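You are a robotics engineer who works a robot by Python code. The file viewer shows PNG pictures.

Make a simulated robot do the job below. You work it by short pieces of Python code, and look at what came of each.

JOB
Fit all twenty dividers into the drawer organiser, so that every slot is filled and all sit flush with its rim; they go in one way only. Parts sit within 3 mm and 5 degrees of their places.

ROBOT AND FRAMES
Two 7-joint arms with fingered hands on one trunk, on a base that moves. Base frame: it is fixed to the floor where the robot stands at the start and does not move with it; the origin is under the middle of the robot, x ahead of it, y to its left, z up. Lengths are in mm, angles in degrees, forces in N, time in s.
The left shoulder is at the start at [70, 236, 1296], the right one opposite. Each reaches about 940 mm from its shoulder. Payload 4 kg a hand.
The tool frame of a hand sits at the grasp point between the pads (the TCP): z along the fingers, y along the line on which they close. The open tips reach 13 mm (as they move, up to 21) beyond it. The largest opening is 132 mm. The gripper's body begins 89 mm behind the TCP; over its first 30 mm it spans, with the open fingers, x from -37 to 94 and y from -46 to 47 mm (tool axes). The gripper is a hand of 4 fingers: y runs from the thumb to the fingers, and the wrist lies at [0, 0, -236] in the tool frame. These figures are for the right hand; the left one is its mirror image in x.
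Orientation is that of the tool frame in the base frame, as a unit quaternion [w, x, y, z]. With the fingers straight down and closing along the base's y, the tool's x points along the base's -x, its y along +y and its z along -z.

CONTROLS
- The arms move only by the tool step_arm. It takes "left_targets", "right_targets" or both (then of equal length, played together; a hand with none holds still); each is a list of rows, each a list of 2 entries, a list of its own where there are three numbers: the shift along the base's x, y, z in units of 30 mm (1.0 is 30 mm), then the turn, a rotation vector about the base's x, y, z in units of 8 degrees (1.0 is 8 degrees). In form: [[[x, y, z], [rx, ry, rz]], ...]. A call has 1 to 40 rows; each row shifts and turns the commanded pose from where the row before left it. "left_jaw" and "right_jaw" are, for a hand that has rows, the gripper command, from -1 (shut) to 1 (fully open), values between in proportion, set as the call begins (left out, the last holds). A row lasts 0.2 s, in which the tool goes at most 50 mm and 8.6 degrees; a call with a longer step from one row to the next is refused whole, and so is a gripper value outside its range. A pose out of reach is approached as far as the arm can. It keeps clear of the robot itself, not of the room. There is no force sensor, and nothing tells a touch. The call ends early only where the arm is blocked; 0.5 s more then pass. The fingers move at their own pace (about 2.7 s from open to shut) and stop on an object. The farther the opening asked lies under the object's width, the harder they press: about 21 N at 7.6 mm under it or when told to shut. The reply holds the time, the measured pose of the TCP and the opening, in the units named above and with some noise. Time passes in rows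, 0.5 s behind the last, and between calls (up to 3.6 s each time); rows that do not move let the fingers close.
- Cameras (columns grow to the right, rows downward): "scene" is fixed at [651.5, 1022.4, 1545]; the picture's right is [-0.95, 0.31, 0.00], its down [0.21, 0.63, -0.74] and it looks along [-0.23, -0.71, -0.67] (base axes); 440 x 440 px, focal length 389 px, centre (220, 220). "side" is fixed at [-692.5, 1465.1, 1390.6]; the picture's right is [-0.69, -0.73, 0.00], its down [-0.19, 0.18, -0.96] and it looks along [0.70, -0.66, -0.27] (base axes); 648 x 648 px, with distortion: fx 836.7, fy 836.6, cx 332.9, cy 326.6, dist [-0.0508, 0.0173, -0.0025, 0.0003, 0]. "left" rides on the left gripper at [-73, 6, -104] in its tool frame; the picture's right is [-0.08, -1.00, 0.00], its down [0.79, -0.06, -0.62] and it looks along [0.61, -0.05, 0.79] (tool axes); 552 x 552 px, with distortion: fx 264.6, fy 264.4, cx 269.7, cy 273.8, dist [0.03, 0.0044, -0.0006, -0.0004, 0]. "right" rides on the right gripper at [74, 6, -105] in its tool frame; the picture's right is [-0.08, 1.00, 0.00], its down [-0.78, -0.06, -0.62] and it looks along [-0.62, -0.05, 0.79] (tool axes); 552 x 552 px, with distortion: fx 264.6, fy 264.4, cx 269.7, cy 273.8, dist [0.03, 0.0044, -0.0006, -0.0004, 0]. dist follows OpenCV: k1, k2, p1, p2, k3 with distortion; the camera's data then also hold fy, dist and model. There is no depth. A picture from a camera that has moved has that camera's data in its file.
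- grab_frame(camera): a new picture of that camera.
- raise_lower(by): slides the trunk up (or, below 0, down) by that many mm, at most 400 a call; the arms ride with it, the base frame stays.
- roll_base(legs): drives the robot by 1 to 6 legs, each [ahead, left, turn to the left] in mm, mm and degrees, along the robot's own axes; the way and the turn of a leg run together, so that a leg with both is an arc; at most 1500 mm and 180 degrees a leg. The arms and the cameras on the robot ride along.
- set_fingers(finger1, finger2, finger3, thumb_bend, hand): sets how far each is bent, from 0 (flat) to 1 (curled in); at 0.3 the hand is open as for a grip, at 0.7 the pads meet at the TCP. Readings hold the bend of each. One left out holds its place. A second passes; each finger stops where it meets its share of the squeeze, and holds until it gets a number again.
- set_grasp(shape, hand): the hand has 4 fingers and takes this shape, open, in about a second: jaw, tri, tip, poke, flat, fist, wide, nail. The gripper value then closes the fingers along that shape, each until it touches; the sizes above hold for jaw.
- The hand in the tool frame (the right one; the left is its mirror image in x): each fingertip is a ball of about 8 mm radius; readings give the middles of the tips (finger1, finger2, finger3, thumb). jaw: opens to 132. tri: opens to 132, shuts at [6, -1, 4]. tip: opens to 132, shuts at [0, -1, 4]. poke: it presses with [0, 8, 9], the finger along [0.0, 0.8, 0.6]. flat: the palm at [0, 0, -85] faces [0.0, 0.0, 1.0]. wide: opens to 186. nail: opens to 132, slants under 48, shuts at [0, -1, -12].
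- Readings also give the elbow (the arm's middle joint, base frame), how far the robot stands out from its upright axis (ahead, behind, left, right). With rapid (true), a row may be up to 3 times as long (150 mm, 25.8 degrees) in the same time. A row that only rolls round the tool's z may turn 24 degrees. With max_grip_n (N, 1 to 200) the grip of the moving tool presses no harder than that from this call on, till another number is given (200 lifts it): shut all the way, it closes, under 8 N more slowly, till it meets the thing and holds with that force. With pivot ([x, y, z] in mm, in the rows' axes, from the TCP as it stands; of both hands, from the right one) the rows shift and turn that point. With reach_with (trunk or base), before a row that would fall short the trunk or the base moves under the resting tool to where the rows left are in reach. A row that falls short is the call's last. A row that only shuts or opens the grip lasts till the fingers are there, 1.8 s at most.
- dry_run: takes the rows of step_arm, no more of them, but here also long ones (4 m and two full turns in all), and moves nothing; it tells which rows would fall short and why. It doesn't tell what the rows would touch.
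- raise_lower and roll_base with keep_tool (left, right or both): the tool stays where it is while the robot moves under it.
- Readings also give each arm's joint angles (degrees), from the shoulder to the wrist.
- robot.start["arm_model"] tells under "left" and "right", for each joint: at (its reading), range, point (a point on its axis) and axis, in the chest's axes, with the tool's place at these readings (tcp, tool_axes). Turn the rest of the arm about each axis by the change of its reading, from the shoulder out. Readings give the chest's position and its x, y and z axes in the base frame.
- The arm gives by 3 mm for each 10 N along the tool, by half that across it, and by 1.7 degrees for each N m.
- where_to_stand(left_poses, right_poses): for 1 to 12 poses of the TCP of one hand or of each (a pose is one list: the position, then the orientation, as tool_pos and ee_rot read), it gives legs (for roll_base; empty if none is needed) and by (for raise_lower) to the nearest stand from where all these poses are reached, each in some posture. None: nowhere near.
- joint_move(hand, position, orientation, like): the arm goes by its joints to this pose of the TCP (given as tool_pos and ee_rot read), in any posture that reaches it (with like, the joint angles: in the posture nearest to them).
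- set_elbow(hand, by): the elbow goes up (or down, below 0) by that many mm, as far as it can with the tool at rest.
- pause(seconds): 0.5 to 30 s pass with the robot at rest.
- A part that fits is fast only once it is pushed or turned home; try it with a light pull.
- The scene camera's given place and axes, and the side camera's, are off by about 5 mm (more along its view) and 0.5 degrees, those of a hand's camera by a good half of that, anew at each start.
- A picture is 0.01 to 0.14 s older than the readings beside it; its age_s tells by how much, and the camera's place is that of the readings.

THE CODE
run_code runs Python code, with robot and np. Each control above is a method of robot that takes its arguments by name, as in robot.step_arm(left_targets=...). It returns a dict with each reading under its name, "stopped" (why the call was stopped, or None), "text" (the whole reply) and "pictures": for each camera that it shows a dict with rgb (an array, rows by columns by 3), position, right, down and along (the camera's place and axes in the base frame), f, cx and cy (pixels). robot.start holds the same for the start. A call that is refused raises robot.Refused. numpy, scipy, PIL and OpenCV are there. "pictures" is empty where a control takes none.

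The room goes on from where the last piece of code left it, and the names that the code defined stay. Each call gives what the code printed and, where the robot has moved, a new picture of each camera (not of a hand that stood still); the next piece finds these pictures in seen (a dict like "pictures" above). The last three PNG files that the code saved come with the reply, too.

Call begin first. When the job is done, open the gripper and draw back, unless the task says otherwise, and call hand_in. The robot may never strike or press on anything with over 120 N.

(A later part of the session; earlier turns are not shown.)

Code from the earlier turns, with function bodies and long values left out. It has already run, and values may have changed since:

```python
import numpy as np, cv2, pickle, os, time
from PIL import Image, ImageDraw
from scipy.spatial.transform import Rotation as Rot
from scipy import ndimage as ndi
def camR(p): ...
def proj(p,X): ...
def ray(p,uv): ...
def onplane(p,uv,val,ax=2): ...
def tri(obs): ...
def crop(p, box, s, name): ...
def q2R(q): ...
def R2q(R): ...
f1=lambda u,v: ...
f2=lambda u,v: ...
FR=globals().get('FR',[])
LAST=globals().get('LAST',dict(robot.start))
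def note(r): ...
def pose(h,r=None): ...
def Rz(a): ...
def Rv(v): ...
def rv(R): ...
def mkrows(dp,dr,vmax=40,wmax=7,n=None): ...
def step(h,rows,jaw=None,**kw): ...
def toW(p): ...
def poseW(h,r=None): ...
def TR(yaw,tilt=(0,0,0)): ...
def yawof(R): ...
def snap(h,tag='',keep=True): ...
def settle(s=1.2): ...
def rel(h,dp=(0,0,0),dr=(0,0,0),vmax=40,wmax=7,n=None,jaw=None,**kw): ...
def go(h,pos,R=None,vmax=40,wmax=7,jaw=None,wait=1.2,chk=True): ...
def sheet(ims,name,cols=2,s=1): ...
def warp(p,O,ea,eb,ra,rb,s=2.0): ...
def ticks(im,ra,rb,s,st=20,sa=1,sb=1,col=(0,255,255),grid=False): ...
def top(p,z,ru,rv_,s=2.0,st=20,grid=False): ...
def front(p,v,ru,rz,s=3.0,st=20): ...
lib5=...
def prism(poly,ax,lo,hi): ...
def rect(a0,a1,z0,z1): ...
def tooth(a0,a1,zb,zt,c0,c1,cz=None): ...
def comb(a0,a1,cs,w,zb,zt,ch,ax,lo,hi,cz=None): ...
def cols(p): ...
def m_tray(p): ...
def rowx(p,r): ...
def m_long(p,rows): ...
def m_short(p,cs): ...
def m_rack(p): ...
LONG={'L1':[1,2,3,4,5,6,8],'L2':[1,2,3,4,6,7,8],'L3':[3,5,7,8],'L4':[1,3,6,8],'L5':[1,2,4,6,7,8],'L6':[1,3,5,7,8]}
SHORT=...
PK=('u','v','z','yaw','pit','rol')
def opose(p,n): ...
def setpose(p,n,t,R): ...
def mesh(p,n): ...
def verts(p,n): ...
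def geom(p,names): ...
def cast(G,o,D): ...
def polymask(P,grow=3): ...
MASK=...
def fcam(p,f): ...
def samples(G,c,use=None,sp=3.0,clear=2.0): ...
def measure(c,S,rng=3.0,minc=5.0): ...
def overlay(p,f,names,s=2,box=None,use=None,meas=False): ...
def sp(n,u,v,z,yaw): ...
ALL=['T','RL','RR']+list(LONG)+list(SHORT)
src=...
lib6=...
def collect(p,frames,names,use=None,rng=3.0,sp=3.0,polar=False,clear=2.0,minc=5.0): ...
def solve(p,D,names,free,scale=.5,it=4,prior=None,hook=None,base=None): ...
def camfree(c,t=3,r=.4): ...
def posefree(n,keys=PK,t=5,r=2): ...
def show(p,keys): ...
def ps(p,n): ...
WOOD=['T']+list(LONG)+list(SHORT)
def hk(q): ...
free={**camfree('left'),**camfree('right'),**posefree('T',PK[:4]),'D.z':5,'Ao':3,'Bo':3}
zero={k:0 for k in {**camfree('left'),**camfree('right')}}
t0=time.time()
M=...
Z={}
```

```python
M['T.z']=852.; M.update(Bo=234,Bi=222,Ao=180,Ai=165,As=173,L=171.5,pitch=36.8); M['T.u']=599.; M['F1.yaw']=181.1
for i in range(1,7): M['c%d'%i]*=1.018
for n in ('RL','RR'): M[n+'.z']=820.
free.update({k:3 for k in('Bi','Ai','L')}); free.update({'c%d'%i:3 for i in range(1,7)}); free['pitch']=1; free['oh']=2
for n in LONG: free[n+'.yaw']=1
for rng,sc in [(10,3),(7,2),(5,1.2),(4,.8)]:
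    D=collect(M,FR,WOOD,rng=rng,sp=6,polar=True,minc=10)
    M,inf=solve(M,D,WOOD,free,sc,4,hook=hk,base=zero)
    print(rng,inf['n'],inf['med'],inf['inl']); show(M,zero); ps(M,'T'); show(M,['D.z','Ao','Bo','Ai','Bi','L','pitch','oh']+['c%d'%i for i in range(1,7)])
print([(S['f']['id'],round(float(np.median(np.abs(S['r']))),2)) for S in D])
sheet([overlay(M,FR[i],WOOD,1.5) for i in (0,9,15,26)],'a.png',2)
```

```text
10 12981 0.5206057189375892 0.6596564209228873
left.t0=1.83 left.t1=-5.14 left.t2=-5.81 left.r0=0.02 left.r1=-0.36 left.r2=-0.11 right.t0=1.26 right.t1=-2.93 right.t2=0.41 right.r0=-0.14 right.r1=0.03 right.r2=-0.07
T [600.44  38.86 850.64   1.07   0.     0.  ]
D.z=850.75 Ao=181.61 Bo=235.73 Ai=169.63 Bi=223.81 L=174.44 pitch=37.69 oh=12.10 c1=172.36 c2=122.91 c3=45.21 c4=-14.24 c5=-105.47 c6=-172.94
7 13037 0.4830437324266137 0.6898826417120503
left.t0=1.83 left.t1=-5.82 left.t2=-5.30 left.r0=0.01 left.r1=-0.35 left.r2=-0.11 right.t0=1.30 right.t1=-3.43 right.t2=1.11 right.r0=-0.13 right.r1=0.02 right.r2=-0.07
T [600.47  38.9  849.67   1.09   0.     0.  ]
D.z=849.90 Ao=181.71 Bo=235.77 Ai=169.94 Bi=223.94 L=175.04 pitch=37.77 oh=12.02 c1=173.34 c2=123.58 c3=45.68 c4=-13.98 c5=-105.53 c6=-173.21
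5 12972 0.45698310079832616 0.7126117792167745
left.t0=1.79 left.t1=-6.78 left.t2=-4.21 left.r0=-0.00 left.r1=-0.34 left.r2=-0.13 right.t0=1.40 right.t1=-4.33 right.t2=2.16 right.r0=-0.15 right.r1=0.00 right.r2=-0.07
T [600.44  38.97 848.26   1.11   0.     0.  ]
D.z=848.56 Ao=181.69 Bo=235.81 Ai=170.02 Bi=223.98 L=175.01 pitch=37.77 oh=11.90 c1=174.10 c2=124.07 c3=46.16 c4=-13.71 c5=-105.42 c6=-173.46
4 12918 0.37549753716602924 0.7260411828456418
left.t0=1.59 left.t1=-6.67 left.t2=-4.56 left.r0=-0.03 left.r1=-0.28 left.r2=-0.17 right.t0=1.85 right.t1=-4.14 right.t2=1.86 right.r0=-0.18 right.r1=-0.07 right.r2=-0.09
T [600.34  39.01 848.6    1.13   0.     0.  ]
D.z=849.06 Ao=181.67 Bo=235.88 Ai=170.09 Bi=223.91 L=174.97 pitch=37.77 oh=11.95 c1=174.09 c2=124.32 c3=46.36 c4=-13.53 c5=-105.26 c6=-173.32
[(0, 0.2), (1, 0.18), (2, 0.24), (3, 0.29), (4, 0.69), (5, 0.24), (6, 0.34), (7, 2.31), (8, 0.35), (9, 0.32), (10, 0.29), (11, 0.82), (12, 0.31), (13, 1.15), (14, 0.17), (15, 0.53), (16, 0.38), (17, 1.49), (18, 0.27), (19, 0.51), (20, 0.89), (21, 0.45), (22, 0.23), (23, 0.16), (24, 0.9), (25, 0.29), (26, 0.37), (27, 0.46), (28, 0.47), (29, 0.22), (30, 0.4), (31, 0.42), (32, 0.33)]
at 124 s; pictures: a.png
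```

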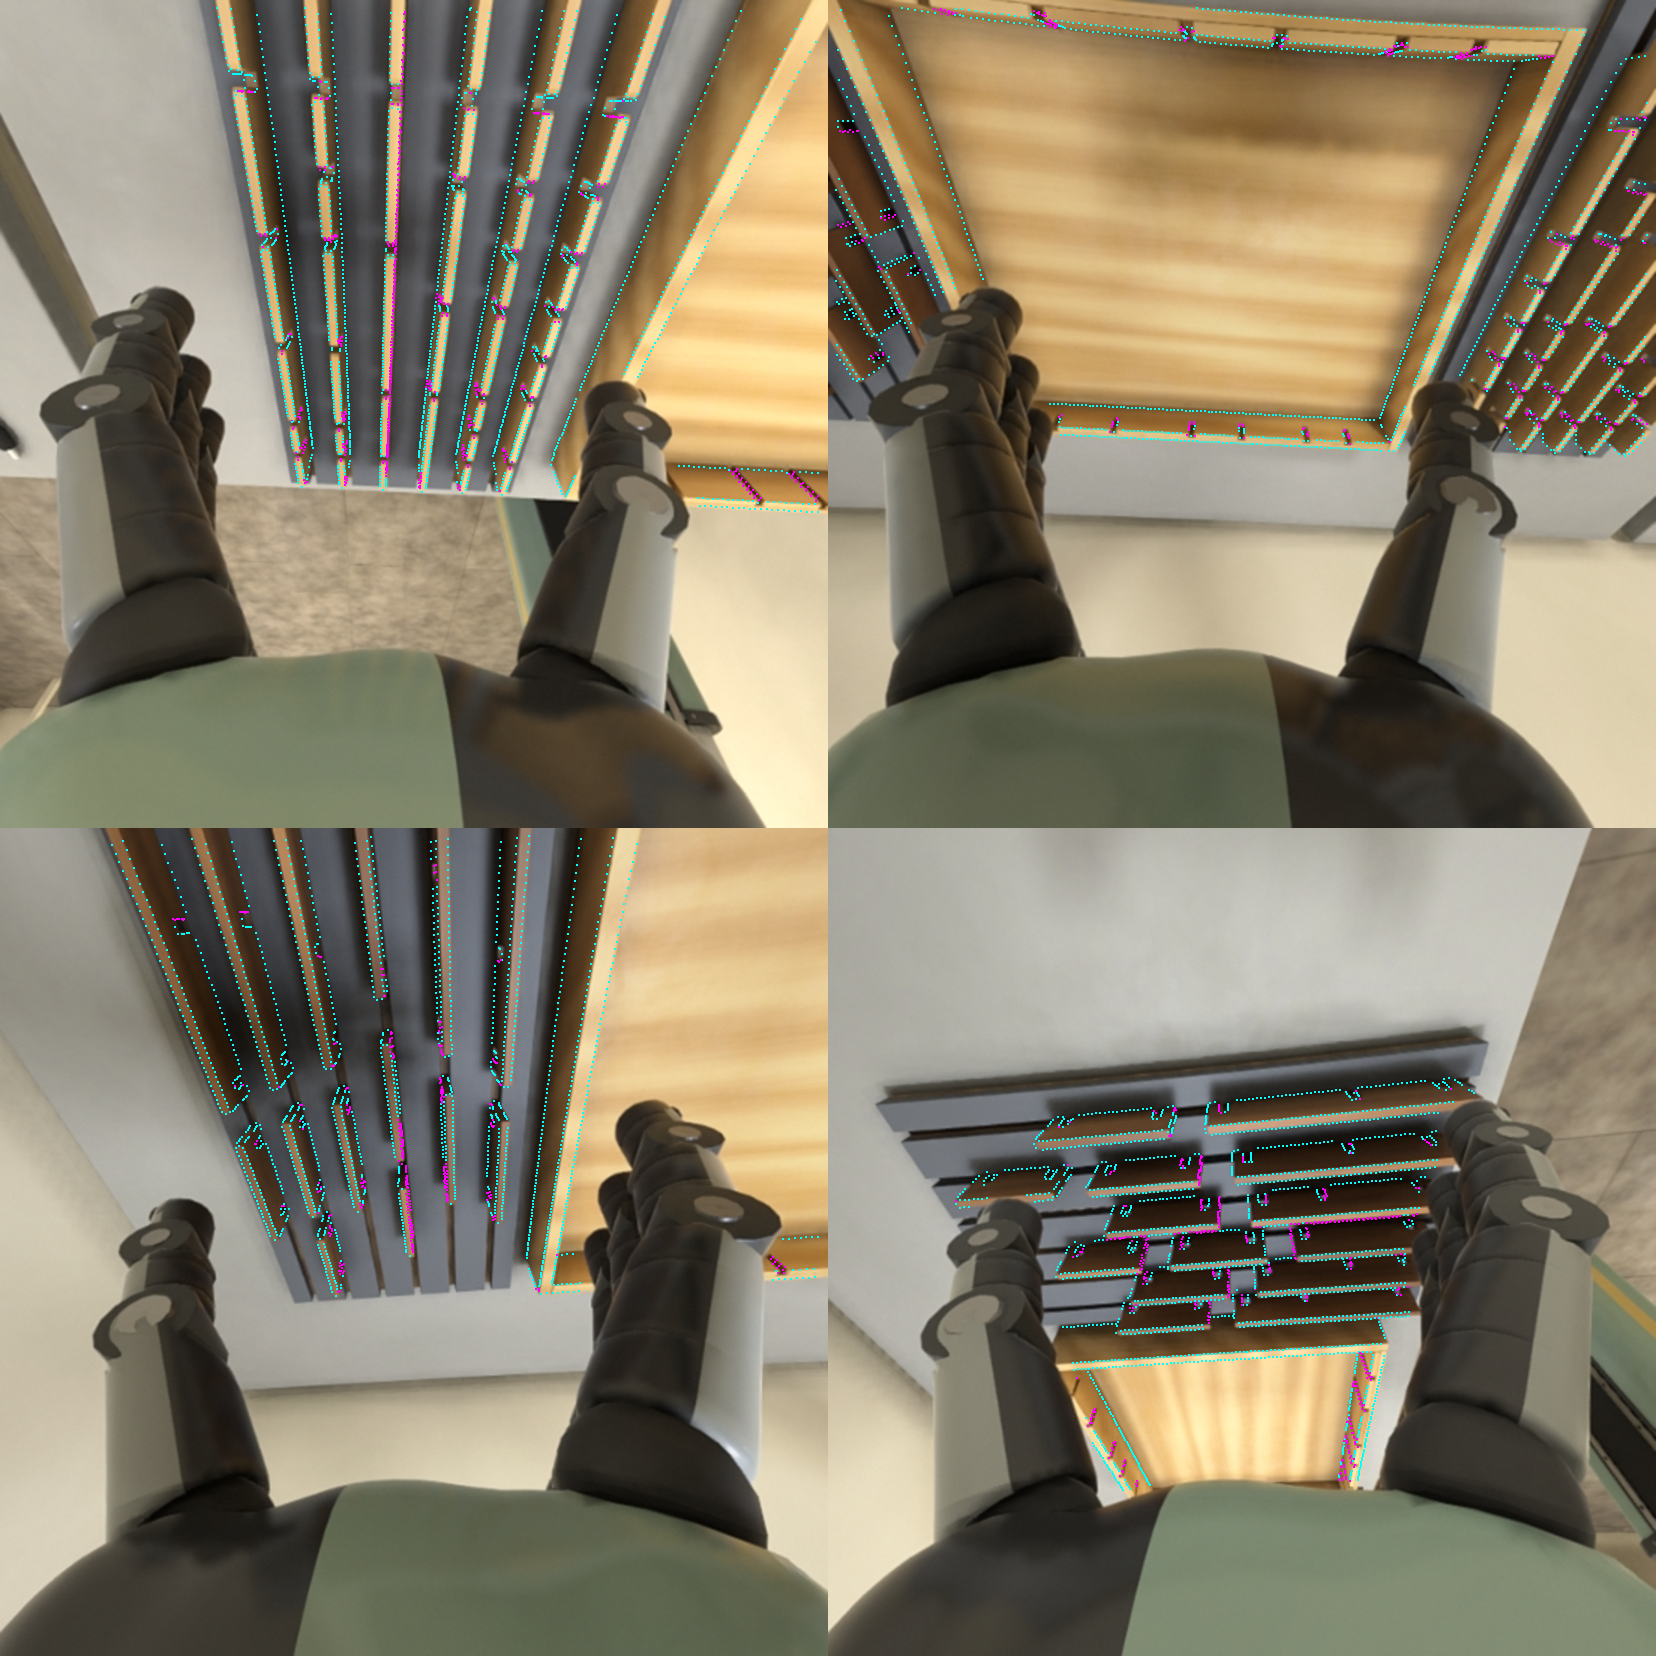

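```python
def framefree(f,t=.6,r=.15): 
    k='f%d'%f['id']; return {**{k+'.t%d'%i:t for i in range(3)},**{k+'.r%d'%i:r for i in range(3)}}
M.update(As=176,gp=40,RB=120,RA=215)
M['RL.u']=np.mean([M[n+'.u'] for n in LONG]); M['RL.v']=np.mean([M[n+'.v'] for n in LONG]); M['RL.z']=M['RR.z']=M['D.z']-33
for n in WOOD[1:]: ps(M,n)
for f in FR: free.update(framefree(f)); zero.update({k:0 for k in framefree(f)})
for rng,sc in [(4,1.),(3,.6)]:
    D=collect(M,FR,WOOD,rng=rng,sp=5,polar=True,minc=10)
    M,inf=solve(M,D,WOOD,free,sc,3,hook=hk,base=zero)
    print(rng,inf['n'],inf['med'],inf['inl'])
SH=['Ao','Bo','Ai','Bi','As','H','hs','w','ch','cz','pitch','L','t','ts','nd','nw','sw','sd','oh']+['c%d'%i for i in range(1,7)]
free.update({k:2 for k in SH}); free['ch']=free['cz']=.3
for n in WOOD[1:]: free.update(posefree(n,('u','v','yaw','rol')))
M['RR.u']=608; M['RR.v']=np.mean([M[n+'.v'] for n in ('A2','B2','C2','D2','E2','F2')])-.5
for rng,sc in [(3,1.),(2.5,.6),(2,.4)]:
    D=collect(M,FR,ALL,use=WOOD,rng=rng,sp=4)
    M,inf=solve(M,D,ALL,free,sc,3,hook=hk,base=zero)
    print(rng,inf['n'],inf['med'],inf['inl']); show(M,SH)
show(M,{**camfree('left'),**camfree('right')}); ps(M,'T')
for f in FR: print(f['id'],np.array([M[k] for k in framefree(f)]))
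sheet([overlay(M,FR[i],ALL,1.5) for i in (1,28,17,25)],'a.png',2)
```

```text
L1 [589.71 339.01 849.06 181.15   0.     0.  ]
L2 [588.81 379.33 849.06 181.2    0.     0.  ]
L3 [587.93 419.18 849.06   1.19   0.     0.  ]
L4 [587.11 459.03 849.06   1.19   0.     0.  ]
L5 [586.39 498.93 849.06   1.17   0.     0.  ]
L6 [585.51 538.8  849.06 181.19   0.     0.  ]
A1 [ 488.92 -243.28  849.06    1.1     0.      0.  ]
A2 [ 647.72 -240.3   849.06    1.1     0.      0.  ]
B1 [ 477.94 -283.46  849.06  181.1     0.      0.  ]
B2 [ 624.54 -280.8   849.06    1.1     0.      0.  ]
C1 [ 460.44 -323.78  849.06    1.1     0.      0.  ]
C2 [ 585.4  -321.39  849.06    1.1     0.      0.  ]
C3 [ 688.97 -319.67  849.06    1.1     0.      0.  ]
D1 [ 479.33 -363.38  849.06    1.1     0.      0.  ]
D2 [ 625.96 -360.55  849.06    1.1     0.      0.  ]
E1 [ 484.91 -403.18  849.06    1.1     0.      0.  ]
E2 [ 632.68 -400.22  849.06    1.1     0.      0.  ]
E3 [ 736.23 -398.4   849.06    1.1     0.      0.  ]
F1 [ 492.58 -443.01  849.06  181.1     0.      0.  ]
F2 [ 651.05 -440.13  849.06    1.1     0.      0.  ]
4 15504 0.1263323831965709 0.9613648090815273
3 15654 0.11731449609653272 0.9658873131467995
3 25964 0.14758159052147712 0.878909258973964
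Ao=181.72 Bo=235.67 Ai=170.05 Bi=224.12 As=176.00 H=47.73 hs=23.71 w=6.62 ch=1.10 cz=1.42 pitch=38.00 L=175.49 t=6.11 ts=5.90 nd=24.81 nw=6.54 sw=6.49 sd=19.40 oh=11.86 c1=174.06 c2=123.98 c3=46.07 c4=-14.01 c5=-105.89 c6=-173.96
2.5 25827 0.11132172565610843 0.9449800596275216
Ao=181.73 Bo=235.82 Ai=170.09 Bi=224.17 As=176.08 H=49.33 hs=24.26 w=6.63 ch=1.03 cz=1.44 pitch=38.03 L=175.35 t=6.12 ts=5.91 nd=25.02 nw=6.84 sw=6.80 sd=19.27 oh=11.80 c1=174.00 c2=123.96 c3=45.98 c4=-14.08 c5=-106.03 c6=-174.06
2 25737 0.10618061188056856 0.9619225239926953
Ao=181.73 Bo=235.83 Ai=170.09 Bi=224.16 As=176.10 H=49.33 hs=24.46 w=6.62 ch=0.93 cz=1.49 pitch=38.02 L=175.29 t=6.12 ts=5.91 nd=25.02 nw=6.91 sw=6.84 sd=19.28 oh=11.79 c1=174.00 c2=123.97 c3=45.97 c4=-14.08 c5=-106.04 c6=-174.05
left.t0=2.27 left.t1=-5.23 left.t2=-6.24 left.r0=-0.01 left.r1=-0.42 left.r2=-0.12 right.t0=0.69 right.t1=-2.75 right.t2=0.33 right.r0=-0.12 right.r1=0.08 right.r2=-0.02
T [600.77  38.84 850.58   1.06   0.     0.  ]
0 [ 0.12 -0.27 -0.37  0.04  0.02  0.03]
1 [ 0.13  0.04  0.29 -0.    0.01 -0.04]
2 [-0.23  0.42 -0.38 -0.03  0.07 -0.03]
3 [ 0.11 -0.46 -0.63  0.04  0.04  0.05]
4 [ 0.26  0.69  0.53 -0.02 -0.    0.01]
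5 [-0.14 -0.77  0.53  0.01  0.01  0.04]
6 [-0.53 -0.37  1.11 -0.06  0.01 -0.05]
7 [-0.5   0.95  0.36  0.12  0.08 -0.03]
8 [ 0.13  0.14  0.03  0.02 -0.07 -0.01]
9 [ 0.24 -0.02  0.07  0.02 -0.07 -0.04]
10 [ 0.04  0.03  0.65  0.04 -0.05  0.  ]
11 [ 0.33 -0.16 -1.23  0.03 -0.04  0.01]
12 [ 0.1  -0.2  -0.44  0.03 -0.04  0.05]
13 [-0.66  0.44 -0.31  0.06  0.12 -0.04]
14 [ 0.12  0.21 -0.14 -0.05 -0.03  0.01]
15 [ 0.55 -0.08 -0.98 -0.03 -0.04 -0.08]
16 [-0.01  0.76 -0.1  -0.02  0.02  0.08]
17 [-0.2  -0.2   0.13 -0.09 -0.   -0.03]
18 [-0.46  0.05  0.16  0.09  0.09  0.01]
19 [ 0.47  0.25  0.44  0.   -0.06  0.04]
20 [-0.6  -0.38 -1.19  0.01  0.02  0.02]
21 [-0.    0.04 -0.23  0.01 -0.04 -0.08]
22 [-0.74 -0.25  0.13 -0.08  0.07 -0.01]
23 [-0.08 -0.12  0.37 -0.06 -0.04  0.02]
24 [ 0.63 -0.28 -0.16 -0.12 -0.07  0.01]
25 [-0.32 -0.42  0.15 -0.04  0.06  0.  ]
26 [ 0.28  0.14  0.25  0.03 -0.05 -0.08]
27 [ 0.4  -0.1   0.21 -0.08  0.01  0.01]
28 [ 0.11 -0.15 -0.43  0.01  0.07  0.09]
29 [ 0.16  0.36  0.24 -0.03 -0.02  0.02]
30 [ 0.33  0.12  0.32  0.05 -0.07 -0.01]
31 [-0.04 -0.25  0.33  0.    0.04  0.01]
32 [-0.01 -0.13  0.3  -0.01 -0.01 -0.01]
at 124 s; pictures: a.png
```

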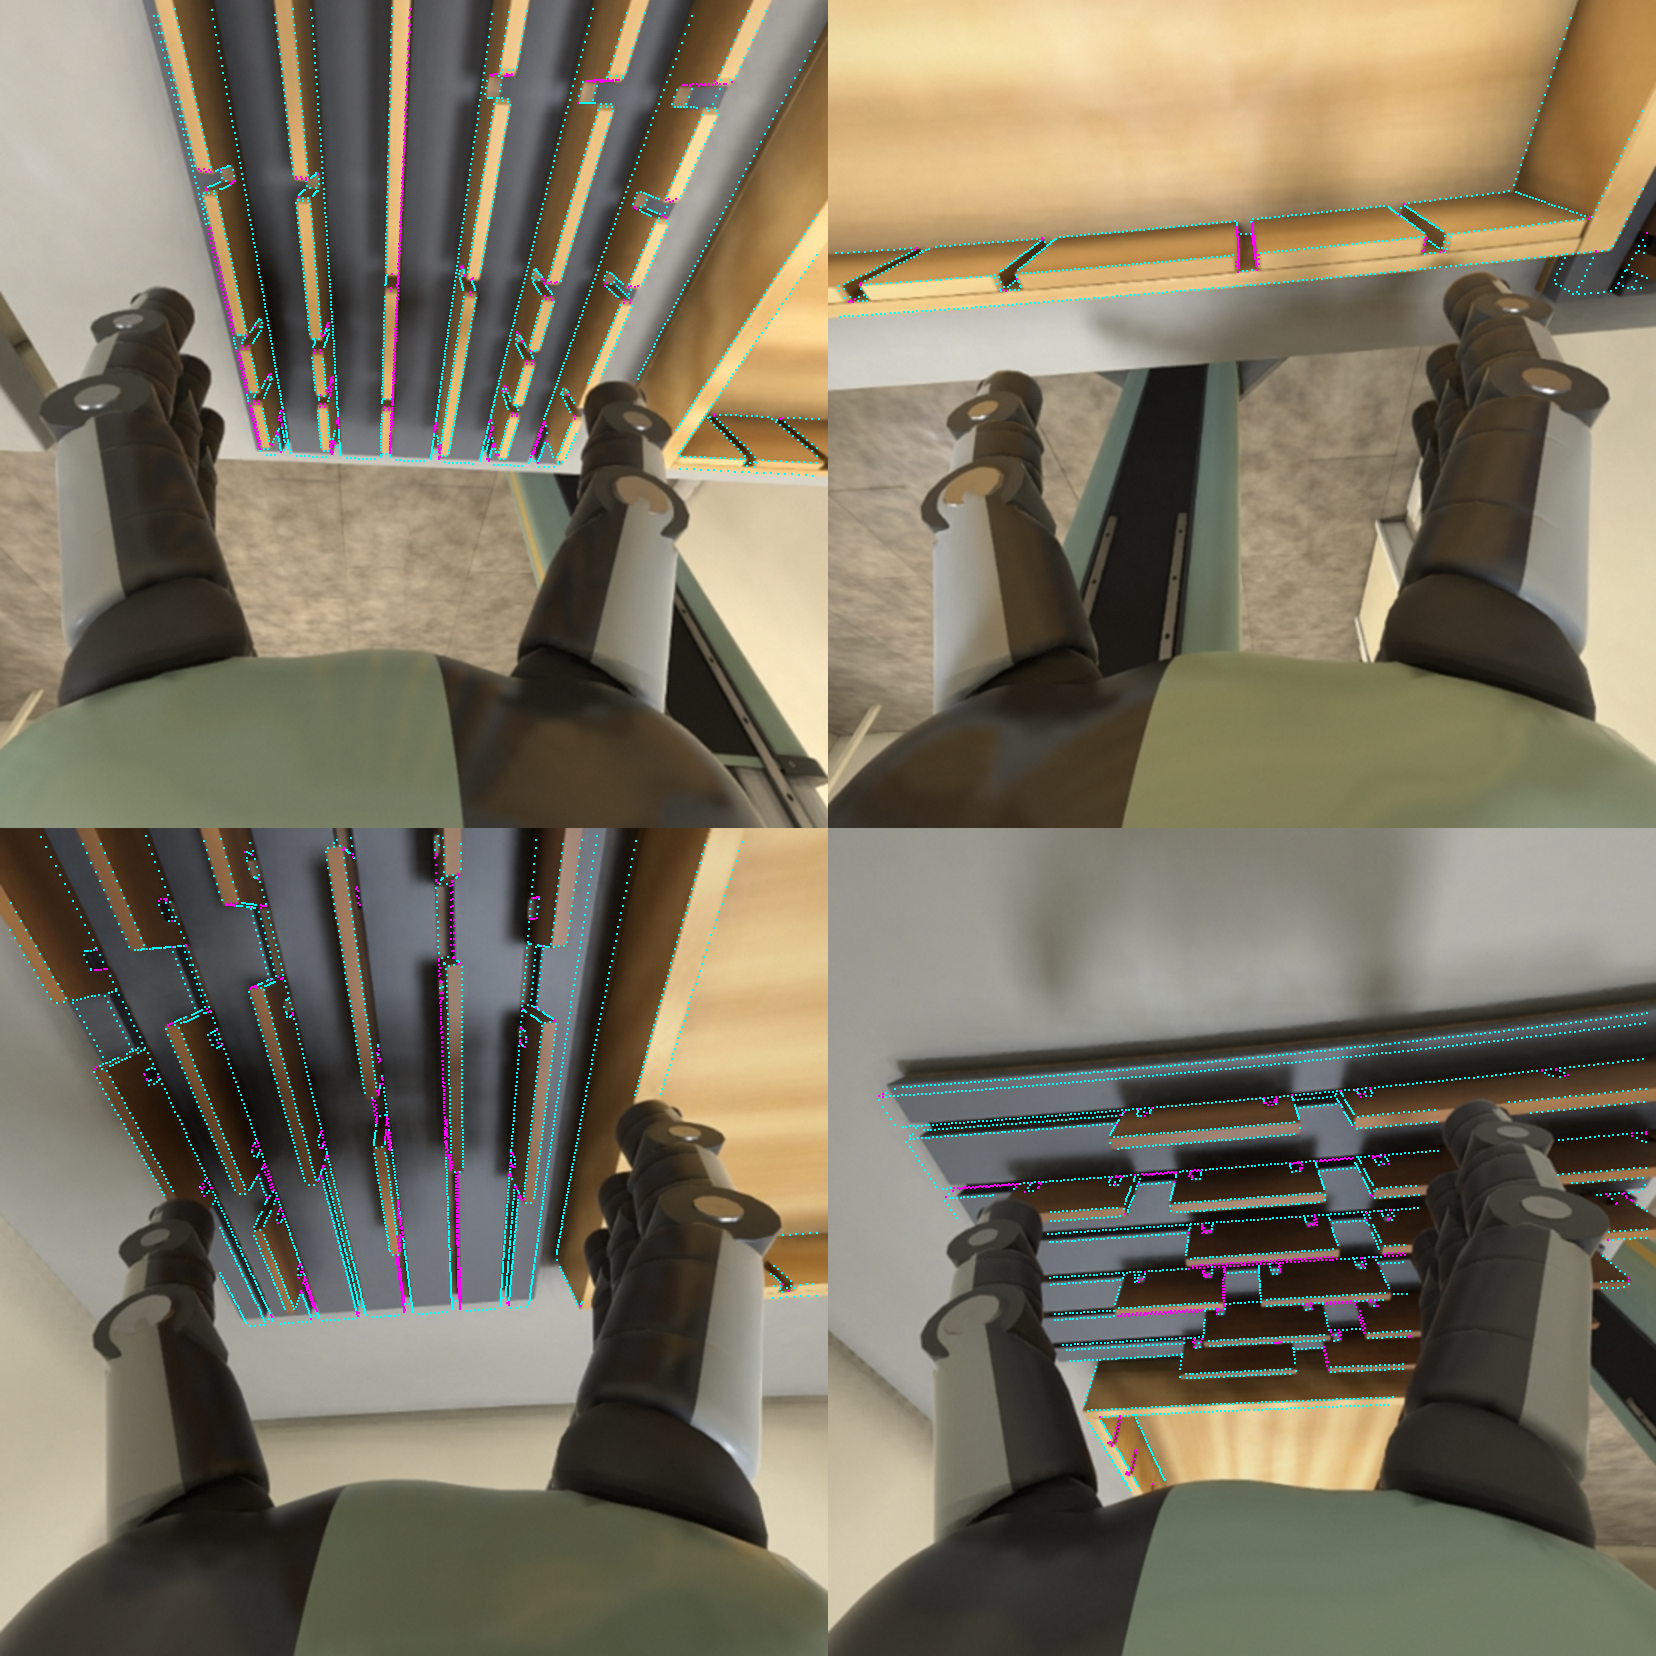

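```python
def go2(h,pos,R,**k):
    try: go(h,pos,R,**k)
    except RuntimeError as e: print(str(e)[:60], LAST['stopped'])
    f=snap(h,'tilt'); f['mask']=MASK[h+'_open']; print(f['id'],poseW(h)[0],LAST[h+'_joint angles']); return f
A=[]
A.append(go2('right',[540,-300,960],TR(0,(0,30,0)),wait=2))
A.append(go2('right',[580,-260,980],TR(0,(30,0,0)),wait=2))
A.append(go2('right',[580,-360,980],TR(0,(-20,0,0)),wait=2))
A.append(go2('right',[520,-320,980],TR(0,(0,-25,0)),wait=2))
go('right',[520,-280,1080],TR(0))
A.append(go2('left',[600,440,960],TR(0,(0,-30,0)),wait=2))
A.append(go2('left',[500,380,960],TR(0,(-30,0,0)),wait=2))
A.append(go2('left',[470,540,940],TR(90,(0,0,0)),wait=2))
A.append(go2('left',[680,540,940],TR(90,(0,0,0)),wait=2))
A.append(go2('left',[580,460,960],TR(90,(25,0,0)),wait=2))
sheet(A,'a.png',3)
```

```text
33 [ 541.48 -300.48  960.2 ] [112.4, 42.6, -138.9, 90.8, -81.2, 35.6, 35.3]
34 [ 577.75 -258.23  979.1 ] [112.3, 75.3, -124.0, 106.4, -60.4, 27.8, 34.2]
35 [ 581.69 -359.81  980.5 ] [118.7, 55.6, -132.6, 113.0, -82.8, -4.9, 52.6]
36 [ 518.18 -319.81  980.7 ] [117.2, 98.5, -120.9, 140.5, -71.1, -22.3, 38.8]
37 [600.13 439.24 960.3 ] [117.0, 82.6, -130.9, 131.2, -53.8, -27.6, -140.5]
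38 [500.09 379.6  960.3 ] [113.4, 85.7, -125.9, 121.7, -60.7, 19.3, -143.0]
39 [471.96 538.91 941.6 ] [108.8, 90.5, -116.4, 120.3, -83.5, -3.9, -61.0]
40 [678.93 540.91 940.3 ] [102.1, 55.7, -118.7, 76.9, -73.2, 10.9, -69.1]
41 [581.19 459.74 958.6 ] [115.0, 42.4, -134.6, 114.1, -81.0, -4.6, -24.4]
at 164 s; pictures: scene, right, left, side, a.png
```

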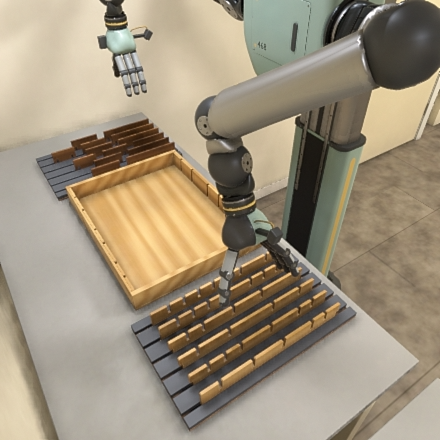

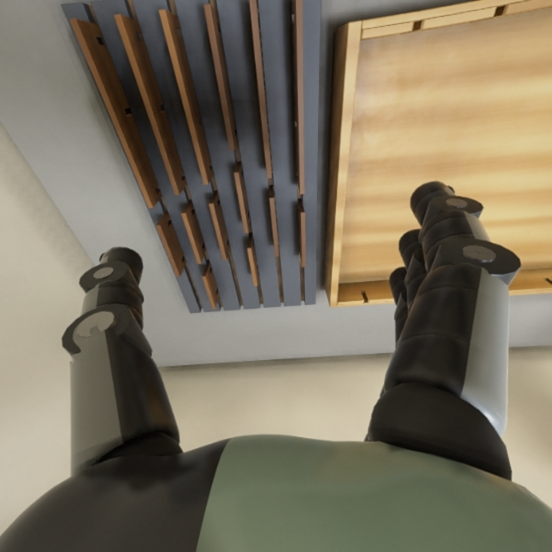

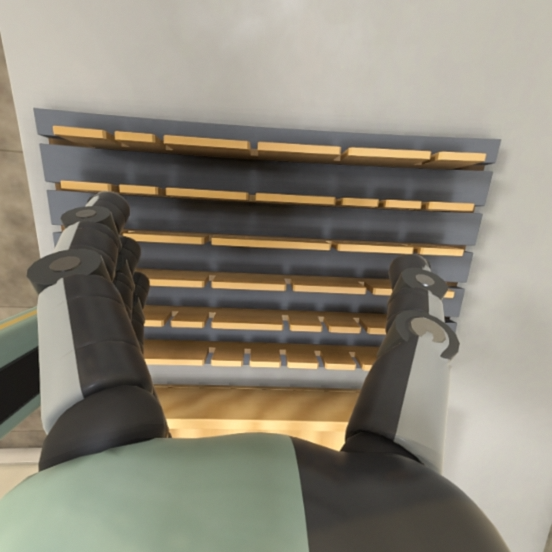

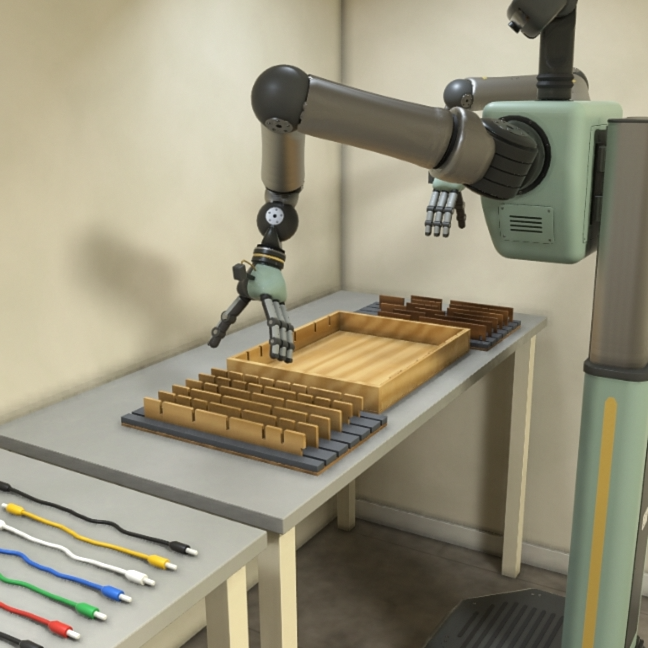

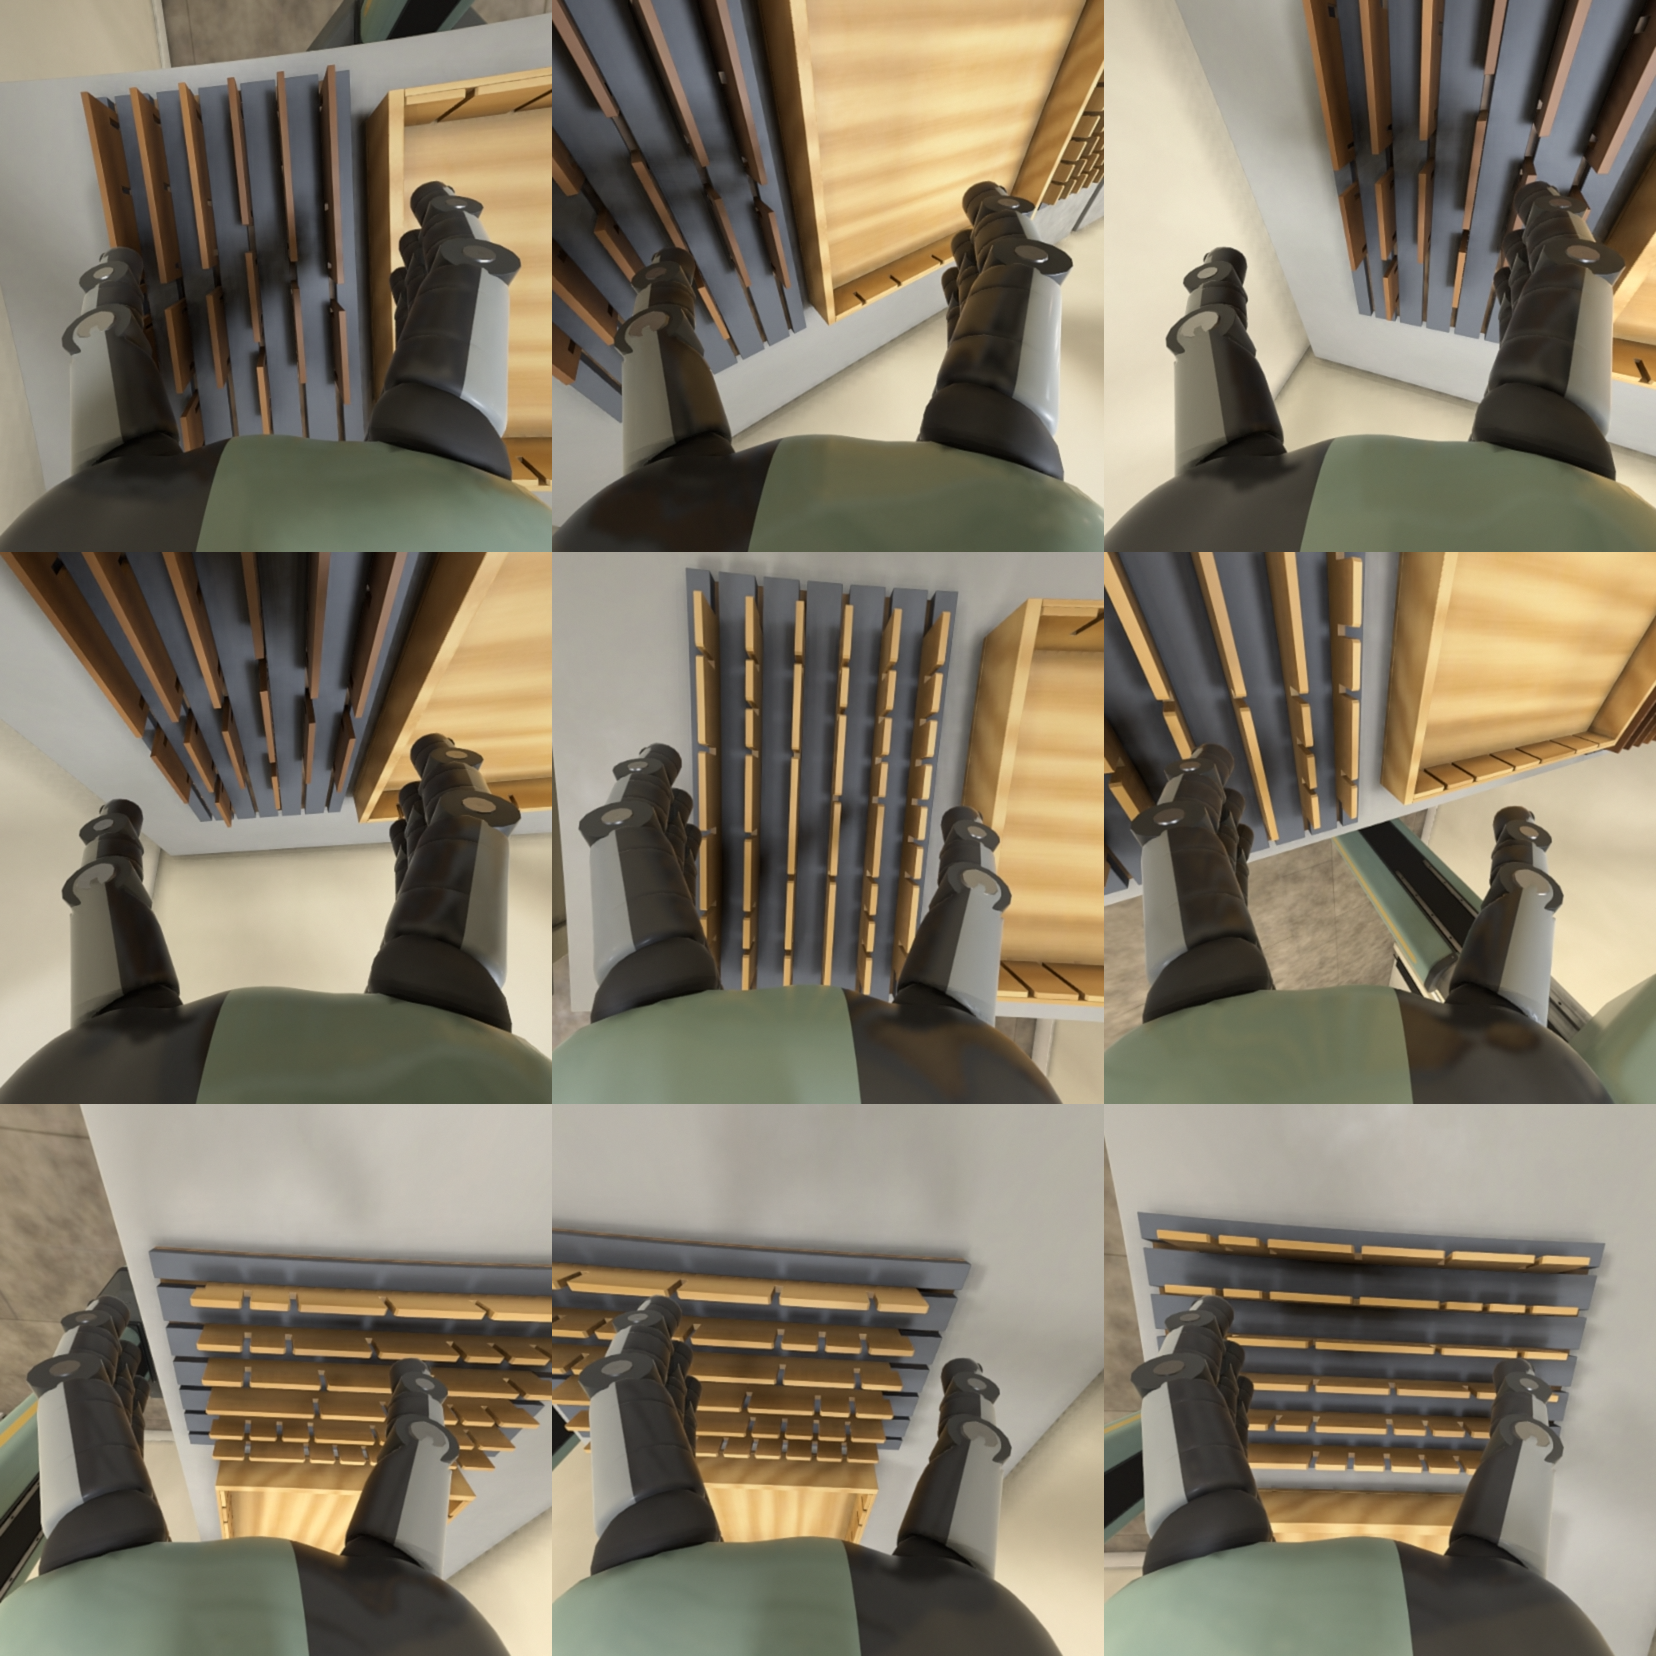

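```python
M.update(h=50,H=50,sd=25.2,lug=6,gd=14,RA=215,RB=122,fl=4)
for n in('RL','RR'): M[n+'.z']=M['D.z']-36
for f in FR: free.update(framefree(f,.45,.06)); zero.update({k:0 for k in framefree(f)})
for rng,sc in [(4,1.),(2.5,.5)]:
    D=collect(M,FR,ALL,use=WOOD,rng=rng,sp=5)
    M,inf=solve(M,D,ALL,free,sc,3,hook=hk,base=zero)
    print(rng,inf['n'],inf['med'],inf['inl'])
show(M,SH); show(M,zero.keys()&{**camfree('left'),**camfree('right')}.keys()); ps(M,'T'); print(M['D.z'],inf['sd']['T.z'])
fr2={**posefree('RL',PK[:4]),**posefree('RR',PK[:4]),'RA':5,'RB':5,'gw':2}
for rng,sc in [(8,2),(5,1),(3,.6),(2,.5)]:
    D=collect(M,FR[::2],ALL,use=['RL','RR'],rng=rng,sp=6)
    M,inf=solve(M,D,ALL,fr2,sc,3)
show(M,fr2)
crop(FR[39],(160,160,290,380),5,'a.png'); crop(FR[40],(290,160,420,380),5,'b.png')
sheet([Image.open('a.png'),Image.open('b.png')],'a.png'); os.remove('b.png')
sheet([overlay(M,FR[i],ALL,1.5) for i in (33,37)],'c.png',2)
```

```text
4 27930 0.1390243647345636 0.9134264232008593
2.5 28436 0.1198308765654048 0.9457377971585315
Ao=181.64 Bo=235.86 Ai=170.05 Bi=224.21 As=176.04 H=49.52 hs=24.59 w=6.63 ch=0.74 cz=1.47 pitch=37.98 L=175.01 t=6.11 ts=5.90 nd=25.05 nw=6.95 sw=6.87 sd=25.30 oh=11.79 c1=174.01 c2=123.99 c3=46.00 c4=-14.06 c5=-106.01 c6=-174.03
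right.t0=0.67 right.r2=-0.01 left.t0=2.29 right.r1=0.08 right.t2=-2.32 left.r1=-0.44 right.r0=-0.09 right.t1=-0.42 left.t1=-3.12 left.r2=-0.10 left.t2=-8.94 left.r0=-0.00
T [600.78  38.81 854.02   1.04   0.     0.  ]
854.2371204268679 0.39884849268297135
RL.u=588.60 RL.v=438.54 RL.z=816.09 RL.yaw=1.09 RR.u=602.57 RR.v=-340.84 RR.z=815.98 RR.yaw=1.05 RA=214.70 RB=124.76 gw=7.44
at 164 s; pictures: a.png, c.png
```

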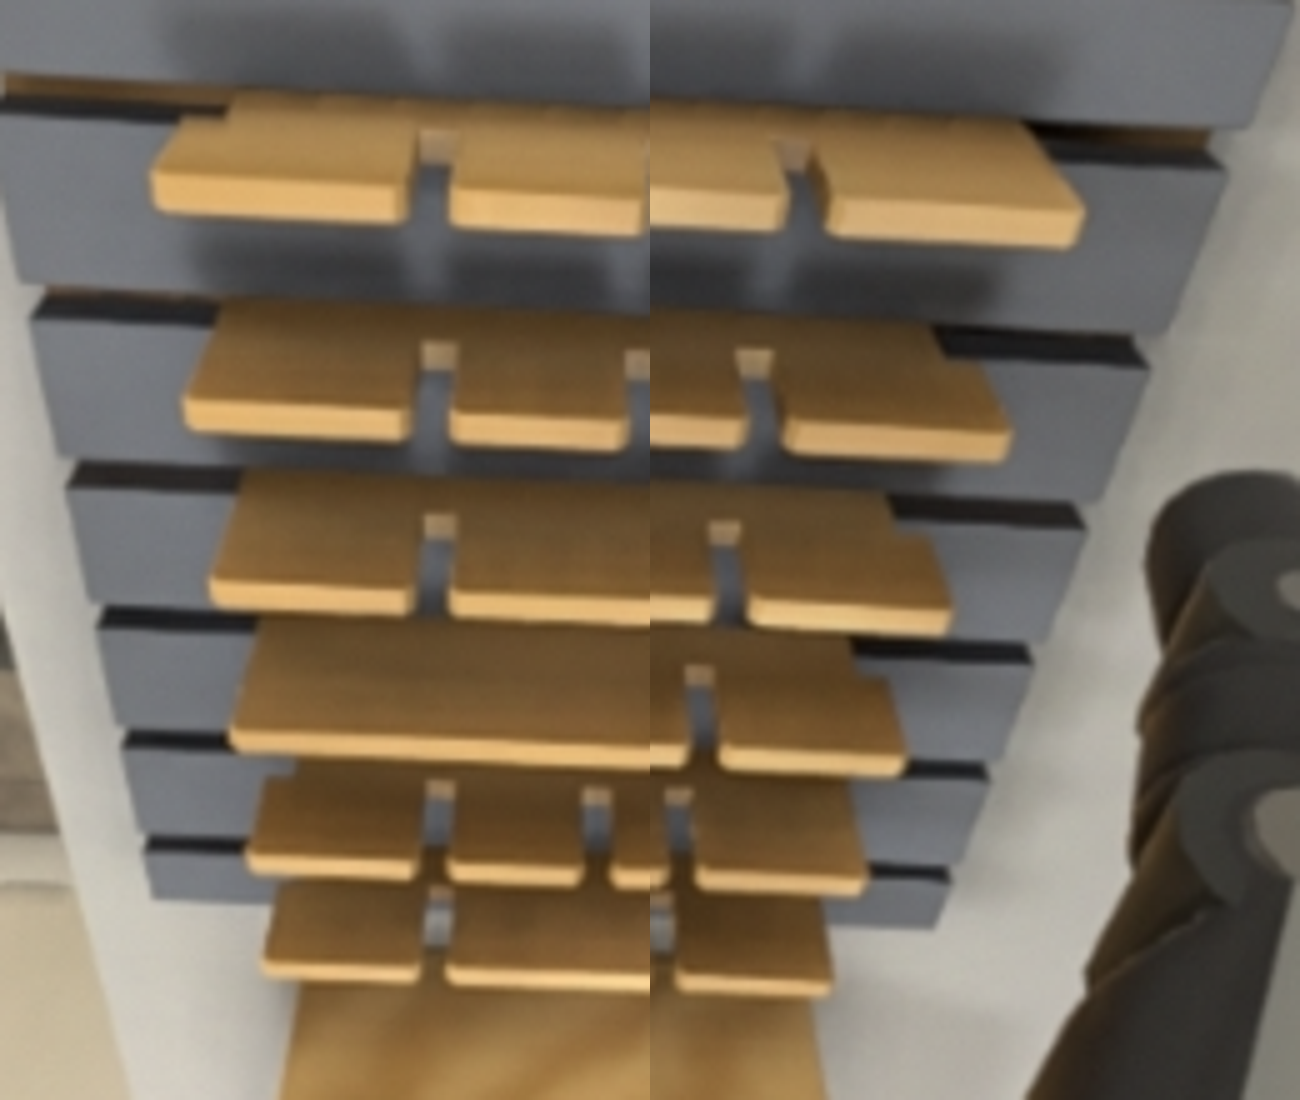

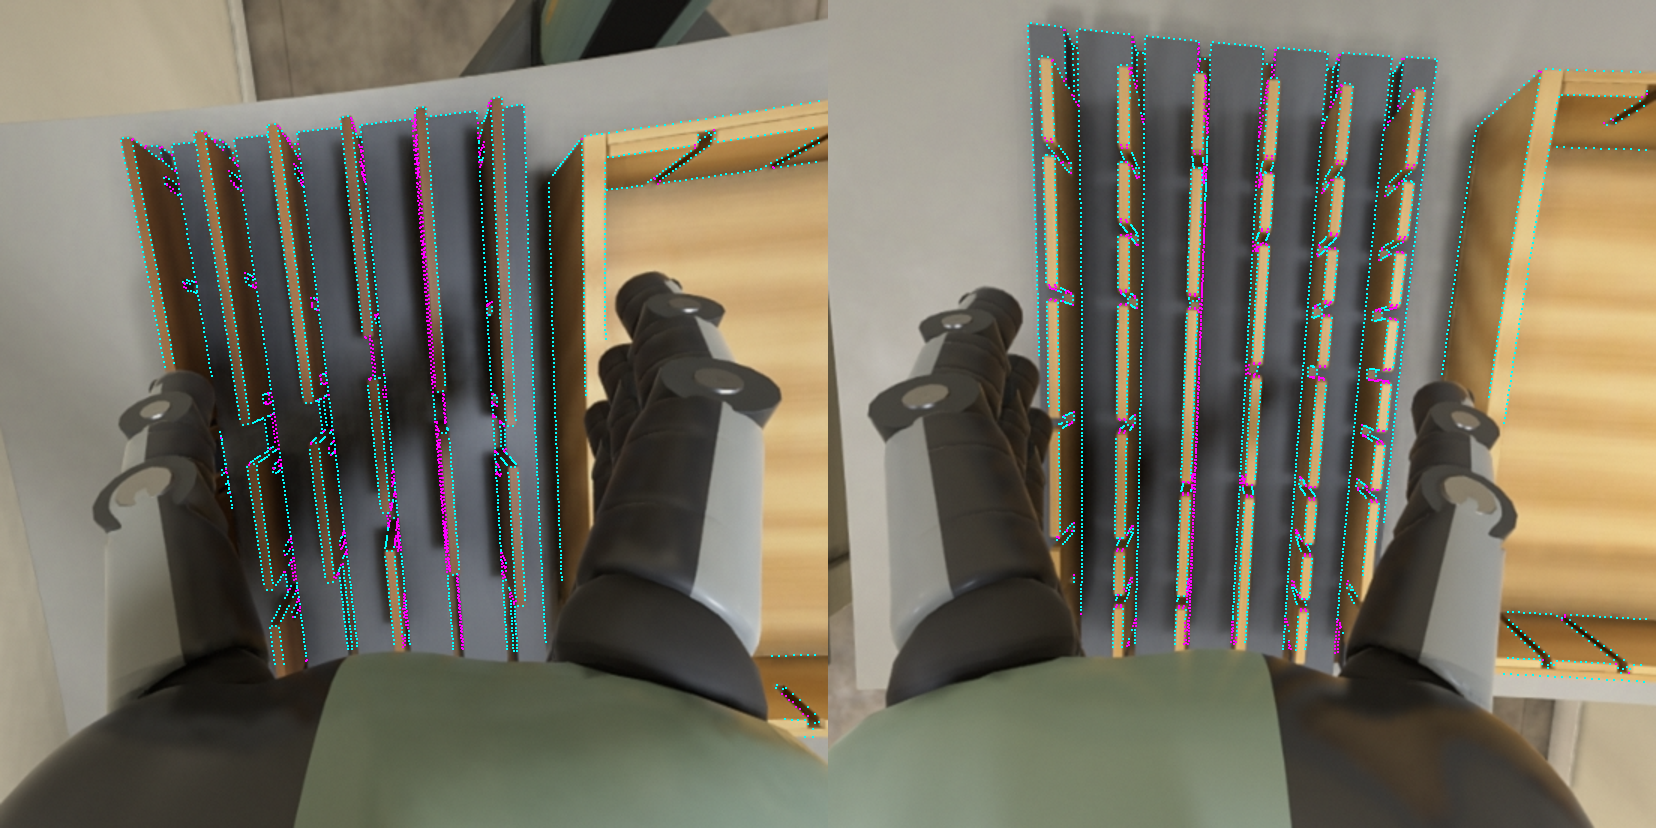

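```python
M0=dict(M); pickle.dump(M0,open('M0.pkl','wb'))
go('left',[590,420,960],TR(1.1),jaw=-0.72,wait=0)
for i in range(6):
    settle(.5); p,R=poseW('left'); print(LAST['clock'],p,rv(R@TR(1.1).T),LAST['left_grip_width'])
print(LAST['left_fingertips'],LAST['left_bend'])
p0,R0=poseW('left'); c=np.zeros(3)
for d in [(1,0,0),(1,0,0),(-1,0,0),(-1,0,0),(0,1,0),(0,1,0),(0,-1,0),(0,-1,0),(0,0,-5),(0,0,-5),(0,0,-5),(0,0,5),(0,0,10)]:
    c+=d; rel('left',d); a=poseW('left')[0]-p0-c; settle(1); p,R=poseW('left'); print(d,a,p-p0-c,rv(R@R0.T))
```

```text
167.5 [589.22 419.39 960.6 ] [ 0.21 -0.14  0.45] 19.0
168.0 [589.22 419.39 960.6 ] [ 0.23 -0.03  0.45] 19.0
168.5 [589.22 419.39 960.6 ] [ 0.23 -0.03  0.45] 19.0
169.0 [589.13 419.41 960.6 ] [ 0.23 -0.03  0.45] 19.0
169.5 [589.13 419.41 960.6 ] [ 0.23 -0.03  0.45] 19.0
170.0 [589.13 419.41 960.6 ] [ 0.23 -0.03  0.45] 19.0
[[-23.3, 16.9, 4.8], [0.0, 16.8, 5.0], [23.4, 17.1, 5.5], [-0.6, -18.3, 3.0]] [0.65, 0.65, 0.65, 0.64]
(1, 0, 0) [-1.18 -0.68  0.7 ] [-1.3  -0.75  0.6 ] [0. 0. 0.]
(1, 0, 0) [-2.08 -0.29  0.8 ] [-2.05 -0.19  0.9 ] [0. 0. 0.]
(-1, 0, 0) [-1.05 -0.19  0.9 ] [-1.05 -0.19  0.9 ] [0. 0. 0.]
(-1, 0, 0) [1.19 0.2  1.  ] [1.31 0.27 1.  ] [-0.01 -0.11  0.11]
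(0, 1, 0) [-0.88  1.51  0.6 ] [-0.98  1.54  0.5 ] [ 0.   -0.    0.13]
(0, 1, 0) [-0.4   0.38 -0.2 ] [-0.37  0.48 -0.1 ] [ 0.11 -0.01 -0.  ]
(0, -1, 0) [0.12 0.21 1.3 ] [0.12 0.21 1.2 ] [ 0.11 -0.01 -0.  ]
(0, -1, 0) [0.12 1.21 1.2 ] [0.12 1.21 1.2 ] [ 0.11 -0.01 -0.  ]
(0, 0, -5) [0.06 0.61 0.7 ] [0.08 0.7  0.7 ] [ 0.   -0.    0.13]
(0, 0, -5) [-0.17  0.15 -0.1 ] [-0.29  0.08  0.  ] [-0.03 -0.23 -0.  ]
(0, 0, -5) [-1.5   1.75 -0.7 ] [-1.47  1.84 -0.5 ] [-0.03 -0.23  0.13]
(0, 0, 5) [-2.18  0.38  0.3 ] [-2.3   0.31  0.1 ] [-0.01 -0.11  0.11]
(0, 0, 10) [-0.36  1.75  0.9 ] [-0.17  1.7   1.1 ] [-0.01 -0.11  0.11]
at 190 s; pictures: scene, left, side
```

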